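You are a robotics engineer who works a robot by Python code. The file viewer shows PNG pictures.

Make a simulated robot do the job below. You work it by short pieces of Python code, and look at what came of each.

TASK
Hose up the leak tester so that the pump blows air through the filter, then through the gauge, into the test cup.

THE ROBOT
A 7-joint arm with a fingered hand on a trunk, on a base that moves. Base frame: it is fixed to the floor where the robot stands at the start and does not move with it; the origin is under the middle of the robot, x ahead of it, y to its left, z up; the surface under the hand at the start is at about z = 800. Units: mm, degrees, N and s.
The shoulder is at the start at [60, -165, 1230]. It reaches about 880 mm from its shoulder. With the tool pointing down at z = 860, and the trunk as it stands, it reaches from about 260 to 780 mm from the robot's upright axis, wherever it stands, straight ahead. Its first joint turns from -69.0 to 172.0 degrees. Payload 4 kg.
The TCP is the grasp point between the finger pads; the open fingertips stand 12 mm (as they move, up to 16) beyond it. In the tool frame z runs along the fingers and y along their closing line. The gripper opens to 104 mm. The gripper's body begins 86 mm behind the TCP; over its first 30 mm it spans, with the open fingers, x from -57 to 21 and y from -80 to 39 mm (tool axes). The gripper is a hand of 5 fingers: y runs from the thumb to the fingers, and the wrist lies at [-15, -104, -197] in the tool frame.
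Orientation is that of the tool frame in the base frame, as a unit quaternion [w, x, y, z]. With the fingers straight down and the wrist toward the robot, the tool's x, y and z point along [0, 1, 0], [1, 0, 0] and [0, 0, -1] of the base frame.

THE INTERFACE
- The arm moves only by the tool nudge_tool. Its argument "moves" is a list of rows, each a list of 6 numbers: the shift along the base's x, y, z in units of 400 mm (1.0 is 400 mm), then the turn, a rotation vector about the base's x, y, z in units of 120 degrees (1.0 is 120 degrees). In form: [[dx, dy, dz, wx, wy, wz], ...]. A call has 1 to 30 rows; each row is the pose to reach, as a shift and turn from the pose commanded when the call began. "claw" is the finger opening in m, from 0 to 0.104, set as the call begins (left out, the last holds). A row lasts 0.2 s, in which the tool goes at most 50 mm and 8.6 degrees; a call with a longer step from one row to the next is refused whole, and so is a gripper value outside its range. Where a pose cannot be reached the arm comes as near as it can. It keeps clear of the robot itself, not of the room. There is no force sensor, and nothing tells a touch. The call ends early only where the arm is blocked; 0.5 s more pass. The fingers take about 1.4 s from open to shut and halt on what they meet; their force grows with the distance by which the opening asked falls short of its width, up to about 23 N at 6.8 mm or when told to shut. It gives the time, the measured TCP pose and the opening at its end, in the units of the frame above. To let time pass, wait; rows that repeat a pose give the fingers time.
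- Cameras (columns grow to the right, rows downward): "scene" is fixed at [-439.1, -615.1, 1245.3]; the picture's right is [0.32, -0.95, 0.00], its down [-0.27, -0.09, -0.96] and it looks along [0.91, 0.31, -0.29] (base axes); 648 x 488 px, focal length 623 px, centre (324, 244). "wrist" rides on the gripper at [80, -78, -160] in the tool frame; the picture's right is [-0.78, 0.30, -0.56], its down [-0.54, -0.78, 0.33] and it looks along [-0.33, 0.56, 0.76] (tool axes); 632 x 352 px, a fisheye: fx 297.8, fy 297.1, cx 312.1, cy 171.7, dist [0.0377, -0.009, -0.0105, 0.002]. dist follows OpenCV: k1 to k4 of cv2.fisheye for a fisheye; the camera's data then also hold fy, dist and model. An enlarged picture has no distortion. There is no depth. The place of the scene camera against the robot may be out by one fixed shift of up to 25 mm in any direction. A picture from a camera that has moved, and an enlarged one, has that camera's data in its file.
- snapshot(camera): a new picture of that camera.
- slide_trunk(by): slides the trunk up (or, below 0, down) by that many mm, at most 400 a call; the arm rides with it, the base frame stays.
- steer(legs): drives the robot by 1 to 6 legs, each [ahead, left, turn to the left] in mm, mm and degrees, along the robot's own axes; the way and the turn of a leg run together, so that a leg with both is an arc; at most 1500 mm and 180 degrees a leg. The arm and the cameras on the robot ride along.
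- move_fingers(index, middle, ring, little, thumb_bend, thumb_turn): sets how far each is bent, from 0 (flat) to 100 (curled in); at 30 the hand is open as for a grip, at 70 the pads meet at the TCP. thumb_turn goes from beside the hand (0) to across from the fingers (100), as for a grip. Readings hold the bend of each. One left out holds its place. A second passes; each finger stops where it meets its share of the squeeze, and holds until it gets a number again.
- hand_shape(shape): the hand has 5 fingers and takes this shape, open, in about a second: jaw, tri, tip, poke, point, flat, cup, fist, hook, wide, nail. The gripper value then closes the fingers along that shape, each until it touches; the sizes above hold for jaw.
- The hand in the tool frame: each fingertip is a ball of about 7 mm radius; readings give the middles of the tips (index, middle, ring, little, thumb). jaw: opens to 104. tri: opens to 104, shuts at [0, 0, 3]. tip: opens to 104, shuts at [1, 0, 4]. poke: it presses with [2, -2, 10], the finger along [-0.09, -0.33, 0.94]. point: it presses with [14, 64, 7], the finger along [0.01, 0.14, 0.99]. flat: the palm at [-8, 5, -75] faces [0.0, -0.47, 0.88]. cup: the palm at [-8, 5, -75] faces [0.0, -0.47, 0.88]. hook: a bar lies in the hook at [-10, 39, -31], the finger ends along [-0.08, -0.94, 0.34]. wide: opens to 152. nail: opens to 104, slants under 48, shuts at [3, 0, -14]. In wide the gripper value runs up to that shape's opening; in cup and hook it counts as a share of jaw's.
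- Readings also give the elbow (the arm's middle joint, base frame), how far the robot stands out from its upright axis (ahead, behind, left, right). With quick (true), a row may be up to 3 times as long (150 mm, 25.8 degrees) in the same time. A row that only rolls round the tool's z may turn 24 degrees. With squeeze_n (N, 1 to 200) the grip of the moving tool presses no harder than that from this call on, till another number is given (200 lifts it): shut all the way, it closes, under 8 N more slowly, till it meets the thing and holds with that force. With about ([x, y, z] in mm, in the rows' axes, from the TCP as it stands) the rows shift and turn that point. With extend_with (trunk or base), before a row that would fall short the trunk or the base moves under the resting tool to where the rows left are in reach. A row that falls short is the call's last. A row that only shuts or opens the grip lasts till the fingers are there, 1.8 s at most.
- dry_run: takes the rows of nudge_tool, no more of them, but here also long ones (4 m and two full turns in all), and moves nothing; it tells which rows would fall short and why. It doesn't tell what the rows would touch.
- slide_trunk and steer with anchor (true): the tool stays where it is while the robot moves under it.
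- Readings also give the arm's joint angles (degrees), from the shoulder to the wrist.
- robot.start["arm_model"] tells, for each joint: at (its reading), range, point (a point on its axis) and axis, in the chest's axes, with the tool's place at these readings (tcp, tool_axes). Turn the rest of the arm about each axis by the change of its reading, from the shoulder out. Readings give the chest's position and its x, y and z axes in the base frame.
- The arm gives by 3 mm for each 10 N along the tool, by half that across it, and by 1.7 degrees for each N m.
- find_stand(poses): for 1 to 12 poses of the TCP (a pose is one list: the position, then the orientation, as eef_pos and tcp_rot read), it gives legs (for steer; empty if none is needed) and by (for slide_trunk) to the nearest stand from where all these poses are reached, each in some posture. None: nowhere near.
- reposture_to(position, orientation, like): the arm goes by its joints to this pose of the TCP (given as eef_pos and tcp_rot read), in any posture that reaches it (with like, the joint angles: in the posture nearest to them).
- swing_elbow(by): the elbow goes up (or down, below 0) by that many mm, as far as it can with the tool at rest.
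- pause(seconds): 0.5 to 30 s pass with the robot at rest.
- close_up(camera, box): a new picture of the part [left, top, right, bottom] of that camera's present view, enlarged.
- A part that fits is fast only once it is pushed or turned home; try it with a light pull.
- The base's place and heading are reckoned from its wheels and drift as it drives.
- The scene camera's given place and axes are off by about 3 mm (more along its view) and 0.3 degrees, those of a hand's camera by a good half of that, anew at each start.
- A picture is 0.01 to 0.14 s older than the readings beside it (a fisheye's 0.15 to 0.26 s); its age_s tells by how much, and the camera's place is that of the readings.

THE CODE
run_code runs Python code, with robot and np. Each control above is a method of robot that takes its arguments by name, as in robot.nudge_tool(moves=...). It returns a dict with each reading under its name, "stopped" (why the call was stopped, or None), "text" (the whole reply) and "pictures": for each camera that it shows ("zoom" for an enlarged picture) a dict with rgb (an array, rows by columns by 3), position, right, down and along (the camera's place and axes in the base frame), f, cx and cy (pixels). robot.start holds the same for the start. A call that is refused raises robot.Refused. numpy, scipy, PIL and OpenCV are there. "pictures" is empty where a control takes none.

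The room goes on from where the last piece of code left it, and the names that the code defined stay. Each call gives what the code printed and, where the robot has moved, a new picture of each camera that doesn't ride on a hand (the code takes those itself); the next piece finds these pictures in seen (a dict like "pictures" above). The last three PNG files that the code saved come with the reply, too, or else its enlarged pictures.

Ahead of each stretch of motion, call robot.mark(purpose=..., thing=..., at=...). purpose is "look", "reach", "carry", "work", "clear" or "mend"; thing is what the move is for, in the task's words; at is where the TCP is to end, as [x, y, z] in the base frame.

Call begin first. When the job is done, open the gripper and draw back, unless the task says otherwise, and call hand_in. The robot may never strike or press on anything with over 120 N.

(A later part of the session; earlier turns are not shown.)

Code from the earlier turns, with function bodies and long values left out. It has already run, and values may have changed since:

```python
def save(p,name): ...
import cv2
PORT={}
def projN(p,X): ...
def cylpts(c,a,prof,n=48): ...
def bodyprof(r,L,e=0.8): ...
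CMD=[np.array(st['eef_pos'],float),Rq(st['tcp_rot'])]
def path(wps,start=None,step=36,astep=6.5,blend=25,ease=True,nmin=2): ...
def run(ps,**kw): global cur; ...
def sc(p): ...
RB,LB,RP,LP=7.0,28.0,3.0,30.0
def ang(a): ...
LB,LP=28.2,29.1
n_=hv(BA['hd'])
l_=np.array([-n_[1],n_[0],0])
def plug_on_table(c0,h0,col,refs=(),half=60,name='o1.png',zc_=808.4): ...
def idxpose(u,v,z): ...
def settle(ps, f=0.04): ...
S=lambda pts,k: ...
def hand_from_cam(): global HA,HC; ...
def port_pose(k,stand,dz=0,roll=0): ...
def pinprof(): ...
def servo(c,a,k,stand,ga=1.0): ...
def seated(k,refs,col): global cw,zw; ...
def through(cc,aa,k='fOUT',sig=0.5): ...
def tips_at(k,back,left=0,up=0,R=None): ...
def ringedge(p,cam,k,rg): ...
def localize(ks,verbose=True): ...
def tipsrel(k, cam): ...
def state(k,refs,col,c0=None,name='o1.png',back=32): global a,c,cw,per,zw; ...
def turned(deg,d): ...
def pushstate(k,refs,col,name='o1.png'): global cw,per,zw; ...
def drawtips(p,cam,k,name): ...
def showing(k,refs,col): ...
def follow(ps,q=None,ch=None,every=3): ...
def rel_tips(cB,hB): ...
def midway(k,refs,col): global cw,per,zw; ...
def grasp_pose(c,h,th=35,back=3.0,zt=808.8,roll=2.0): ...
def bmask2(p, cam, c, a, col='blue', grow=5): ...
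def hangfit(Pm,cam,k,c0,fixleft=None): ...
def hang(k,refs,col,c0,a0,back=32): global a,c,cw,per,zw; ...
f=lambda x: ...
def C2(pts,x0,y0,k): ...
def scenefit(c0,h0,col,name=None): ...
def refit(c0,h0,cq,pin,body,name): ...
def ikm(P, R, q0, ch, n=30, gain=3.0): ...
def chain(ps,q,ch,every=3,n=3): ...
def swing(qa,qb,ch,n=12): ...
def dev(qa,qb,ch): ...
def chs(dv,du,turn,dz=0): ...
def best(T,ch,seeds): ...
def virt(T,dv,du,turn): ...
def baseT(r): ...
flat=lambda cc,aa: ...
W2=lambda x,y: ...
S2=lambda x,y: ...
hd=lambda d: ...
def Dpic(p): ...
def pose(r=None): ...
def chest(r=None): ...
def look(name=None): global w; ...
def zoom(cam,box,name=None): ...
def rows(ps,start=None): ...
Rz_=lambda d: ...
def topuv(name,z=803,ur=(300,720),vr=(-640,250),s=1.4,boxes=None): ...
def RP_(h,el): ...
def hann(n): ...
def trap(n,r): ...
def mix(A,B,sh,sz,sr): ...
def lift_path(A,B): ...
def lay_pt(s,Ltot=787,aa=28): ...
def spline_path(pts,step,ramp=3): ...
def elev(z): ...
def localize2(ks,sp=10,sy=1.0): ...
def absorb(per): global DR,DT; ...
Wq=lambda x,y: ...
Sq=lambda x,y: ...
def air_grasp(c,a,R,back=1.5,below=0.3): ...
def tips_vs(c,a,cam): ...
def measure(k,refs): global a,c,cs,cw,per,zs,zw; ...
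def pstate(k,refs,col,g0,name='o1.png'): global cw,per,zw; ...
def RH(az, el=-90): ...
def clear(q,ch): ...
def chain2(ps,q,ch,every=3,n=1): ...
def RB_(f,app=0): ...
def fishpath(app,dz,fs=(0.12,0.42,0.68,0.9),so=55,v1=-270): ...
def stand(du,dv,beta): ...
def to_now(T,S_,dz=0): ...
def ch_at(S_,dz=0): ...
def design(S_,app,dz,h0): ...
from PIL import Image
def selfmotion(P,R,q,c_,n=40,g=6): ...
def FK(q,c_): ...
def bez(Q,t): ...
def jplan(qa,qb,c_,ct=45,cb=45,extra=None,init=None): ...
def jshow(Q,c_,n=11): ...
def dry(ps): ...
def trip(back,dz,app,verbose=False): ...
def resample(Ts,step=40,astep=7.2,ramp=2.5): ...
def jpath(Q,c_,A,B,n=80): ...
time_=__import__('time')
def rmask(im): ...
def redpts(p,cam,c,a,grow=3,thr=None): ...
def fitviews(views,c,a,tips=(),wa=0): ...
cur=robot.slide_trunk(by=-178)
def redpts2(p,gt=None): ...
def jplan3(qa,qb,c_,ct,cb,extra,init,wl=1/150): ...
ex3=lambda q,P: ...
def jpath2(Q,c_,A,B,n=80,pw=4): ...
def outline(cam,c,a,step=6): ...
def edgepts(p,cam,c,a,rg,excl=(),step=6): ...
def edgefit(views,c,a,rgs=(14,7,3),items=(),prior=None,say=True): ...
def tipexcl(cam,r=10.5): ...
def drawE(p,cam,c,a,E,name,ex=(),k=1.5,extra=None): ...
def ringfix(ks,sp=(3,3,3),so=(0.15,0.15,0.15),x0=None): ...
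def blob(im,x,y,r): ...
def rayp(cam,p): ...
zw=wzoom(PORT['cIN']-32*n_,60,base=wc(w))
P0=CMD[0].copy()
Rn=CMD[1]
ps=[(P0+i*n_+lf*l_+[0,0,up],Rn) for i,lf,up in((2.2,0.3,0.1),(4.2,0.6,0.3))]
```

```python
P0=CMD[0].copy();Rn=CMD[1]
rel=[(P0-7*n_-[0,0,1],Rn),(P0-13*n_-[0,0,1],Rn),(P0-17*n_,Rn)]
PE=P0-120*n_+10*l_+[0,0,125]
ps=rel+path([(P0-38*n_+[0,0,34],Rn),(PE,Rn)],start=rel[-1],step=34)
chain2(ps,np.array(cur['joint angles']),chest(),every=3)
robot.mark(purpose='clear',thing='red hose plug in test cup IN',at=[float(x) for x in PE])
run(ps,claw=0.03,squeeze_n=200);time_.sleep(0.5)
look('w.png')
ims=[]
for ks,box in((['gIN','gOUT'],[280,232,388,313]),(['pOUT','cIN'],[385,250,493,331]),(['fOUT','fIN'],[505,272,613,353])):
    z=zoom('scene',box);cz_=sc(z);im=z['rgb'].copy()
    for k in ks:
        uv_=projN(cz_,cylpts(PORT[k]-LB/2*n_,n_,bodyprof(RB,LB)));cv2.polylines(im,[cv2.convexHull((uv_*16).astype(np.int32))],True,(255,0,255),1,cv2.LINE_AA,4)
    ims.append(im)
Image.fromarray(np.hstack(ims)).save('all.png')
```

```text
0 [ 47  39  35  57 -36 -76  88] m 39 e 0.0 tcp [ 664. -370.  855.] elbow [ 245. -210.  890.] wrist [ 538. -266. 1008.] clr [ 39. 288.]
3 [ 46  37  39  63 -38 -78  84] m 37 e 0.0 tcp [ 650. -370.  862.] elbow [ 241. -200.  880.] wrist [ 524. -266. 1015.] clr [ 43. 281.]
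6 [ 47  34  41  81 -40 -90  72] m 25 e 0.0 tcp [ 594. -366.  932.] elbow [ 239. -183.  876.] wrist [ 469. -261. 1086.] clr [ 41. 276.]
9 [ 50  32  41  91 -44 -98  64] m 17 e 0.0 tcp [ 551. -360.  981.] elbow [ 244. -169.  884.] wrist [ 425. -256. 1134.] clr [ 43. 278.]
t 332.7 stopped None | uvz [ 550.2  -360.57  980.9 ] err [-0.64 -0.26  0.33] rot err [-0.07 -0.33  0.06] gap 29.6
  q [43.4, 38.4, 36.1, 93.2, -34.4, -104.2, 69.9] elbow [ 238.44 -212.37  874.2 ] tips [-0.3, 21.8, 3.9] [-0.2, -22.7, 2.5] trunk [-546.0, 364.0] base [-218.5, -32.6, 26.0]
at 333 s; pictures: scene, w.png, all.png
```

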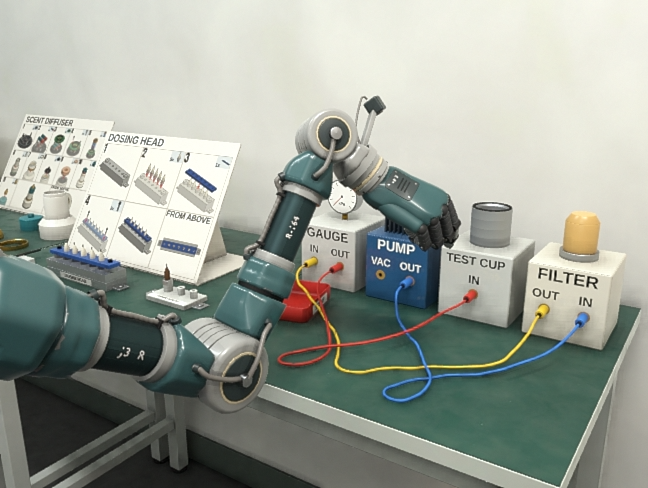

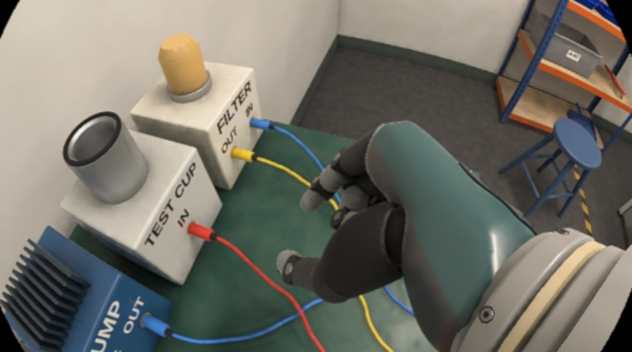

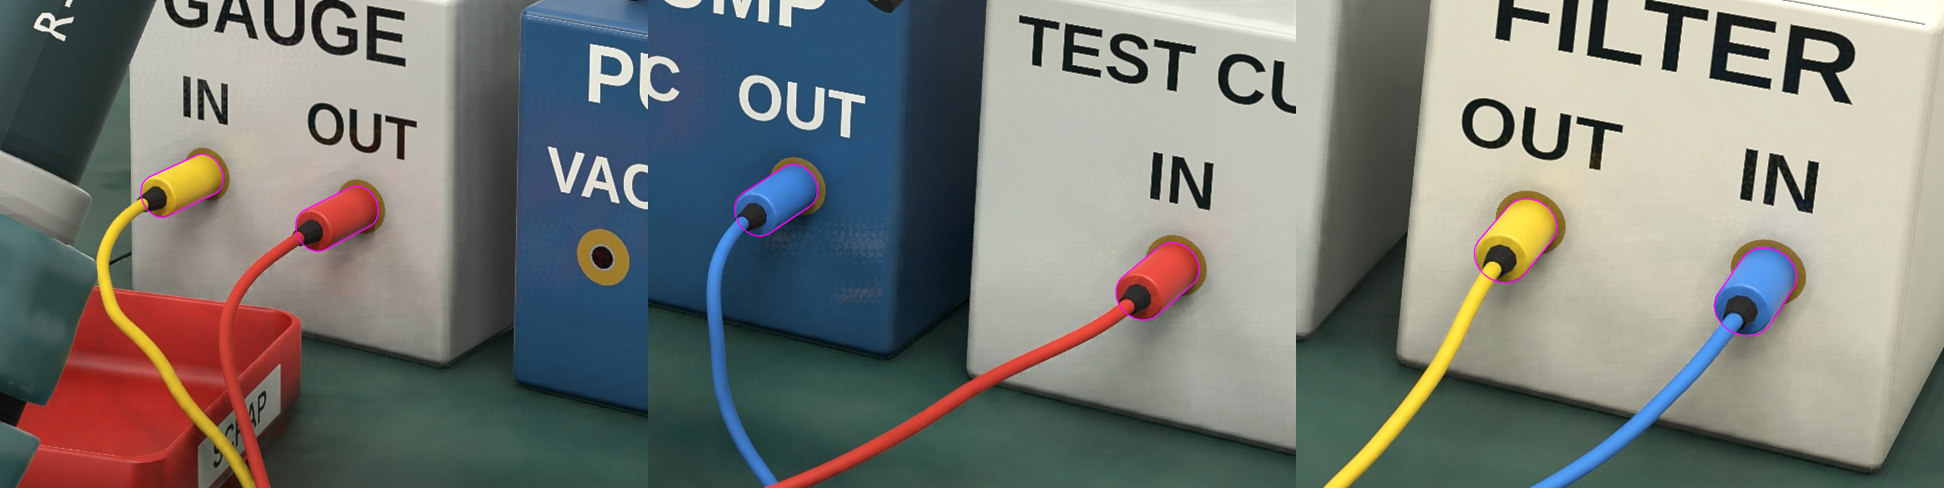

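```python
s=robot.snapshot(camera='scene')['pictures']['scene']
A=robot.start['pictures']['scene']['rgb']
Image.fromarray(np.vstack([A[90:440],s['rgb'][90:440]])).resize((1296,1400),Image.LANCZOS).save('cmp.png')
```

```text
at 333 s; pictures: cmp.png
```

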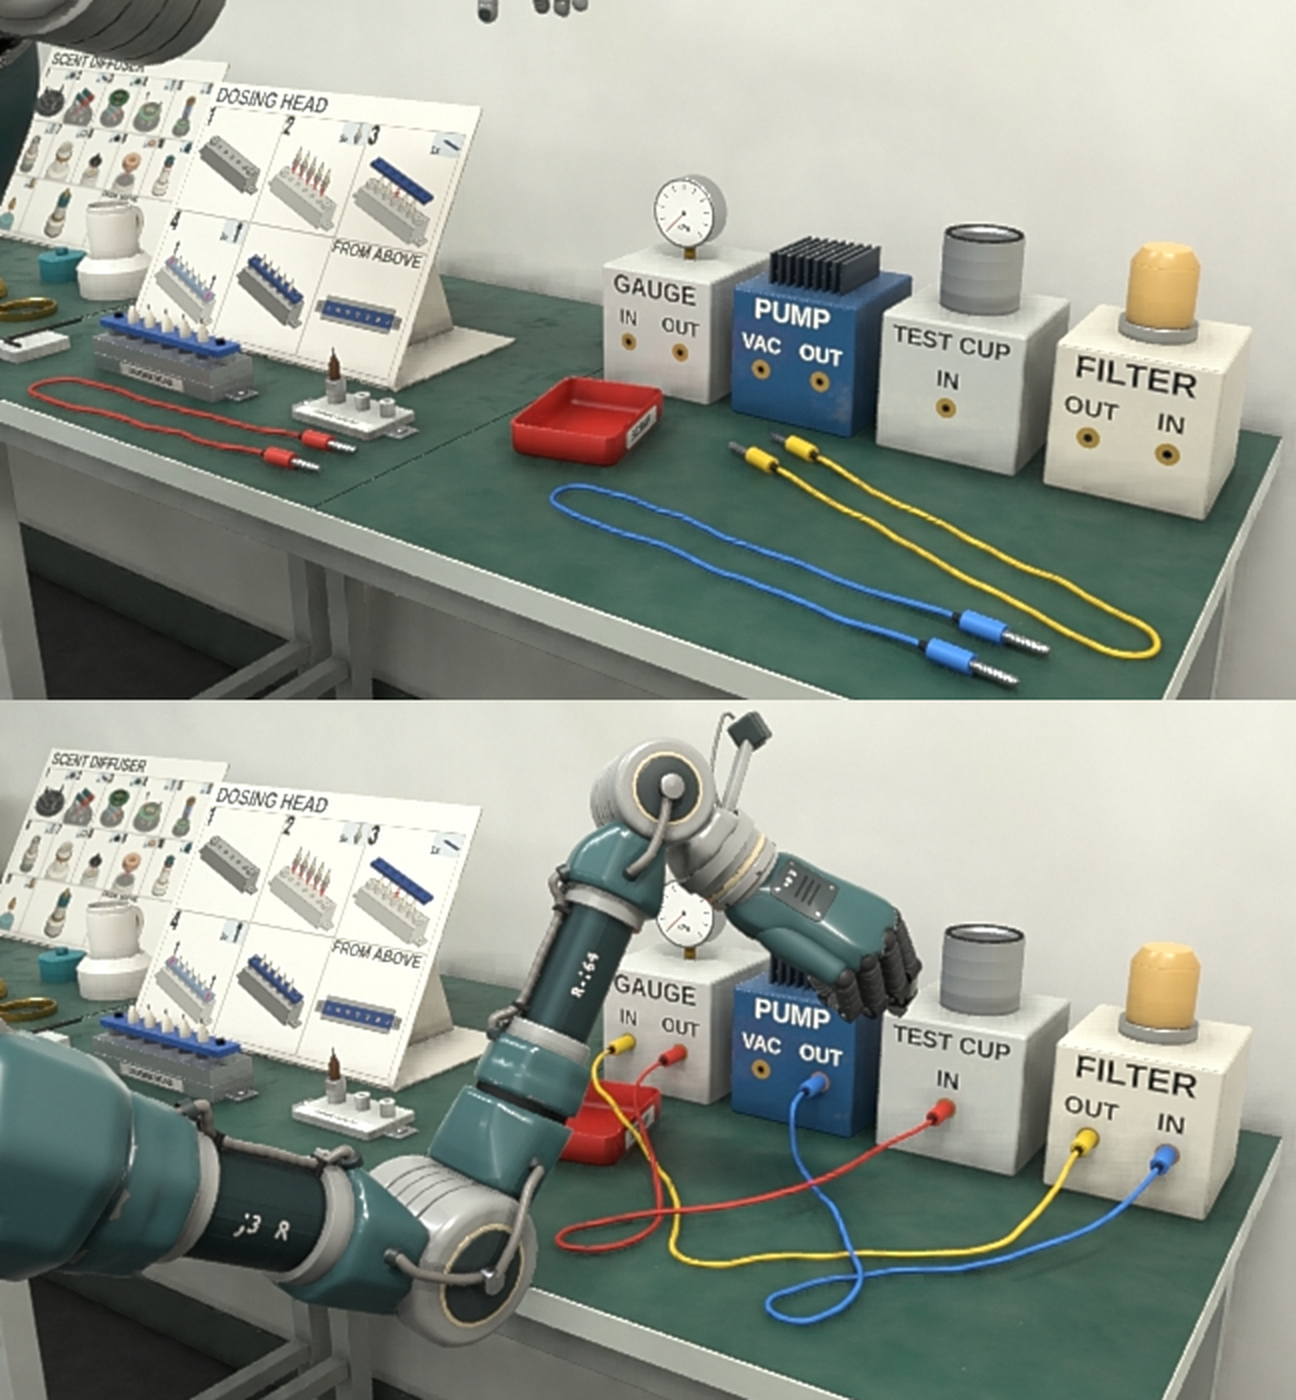

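Request:
hand_in()

```text
Handed in.
```

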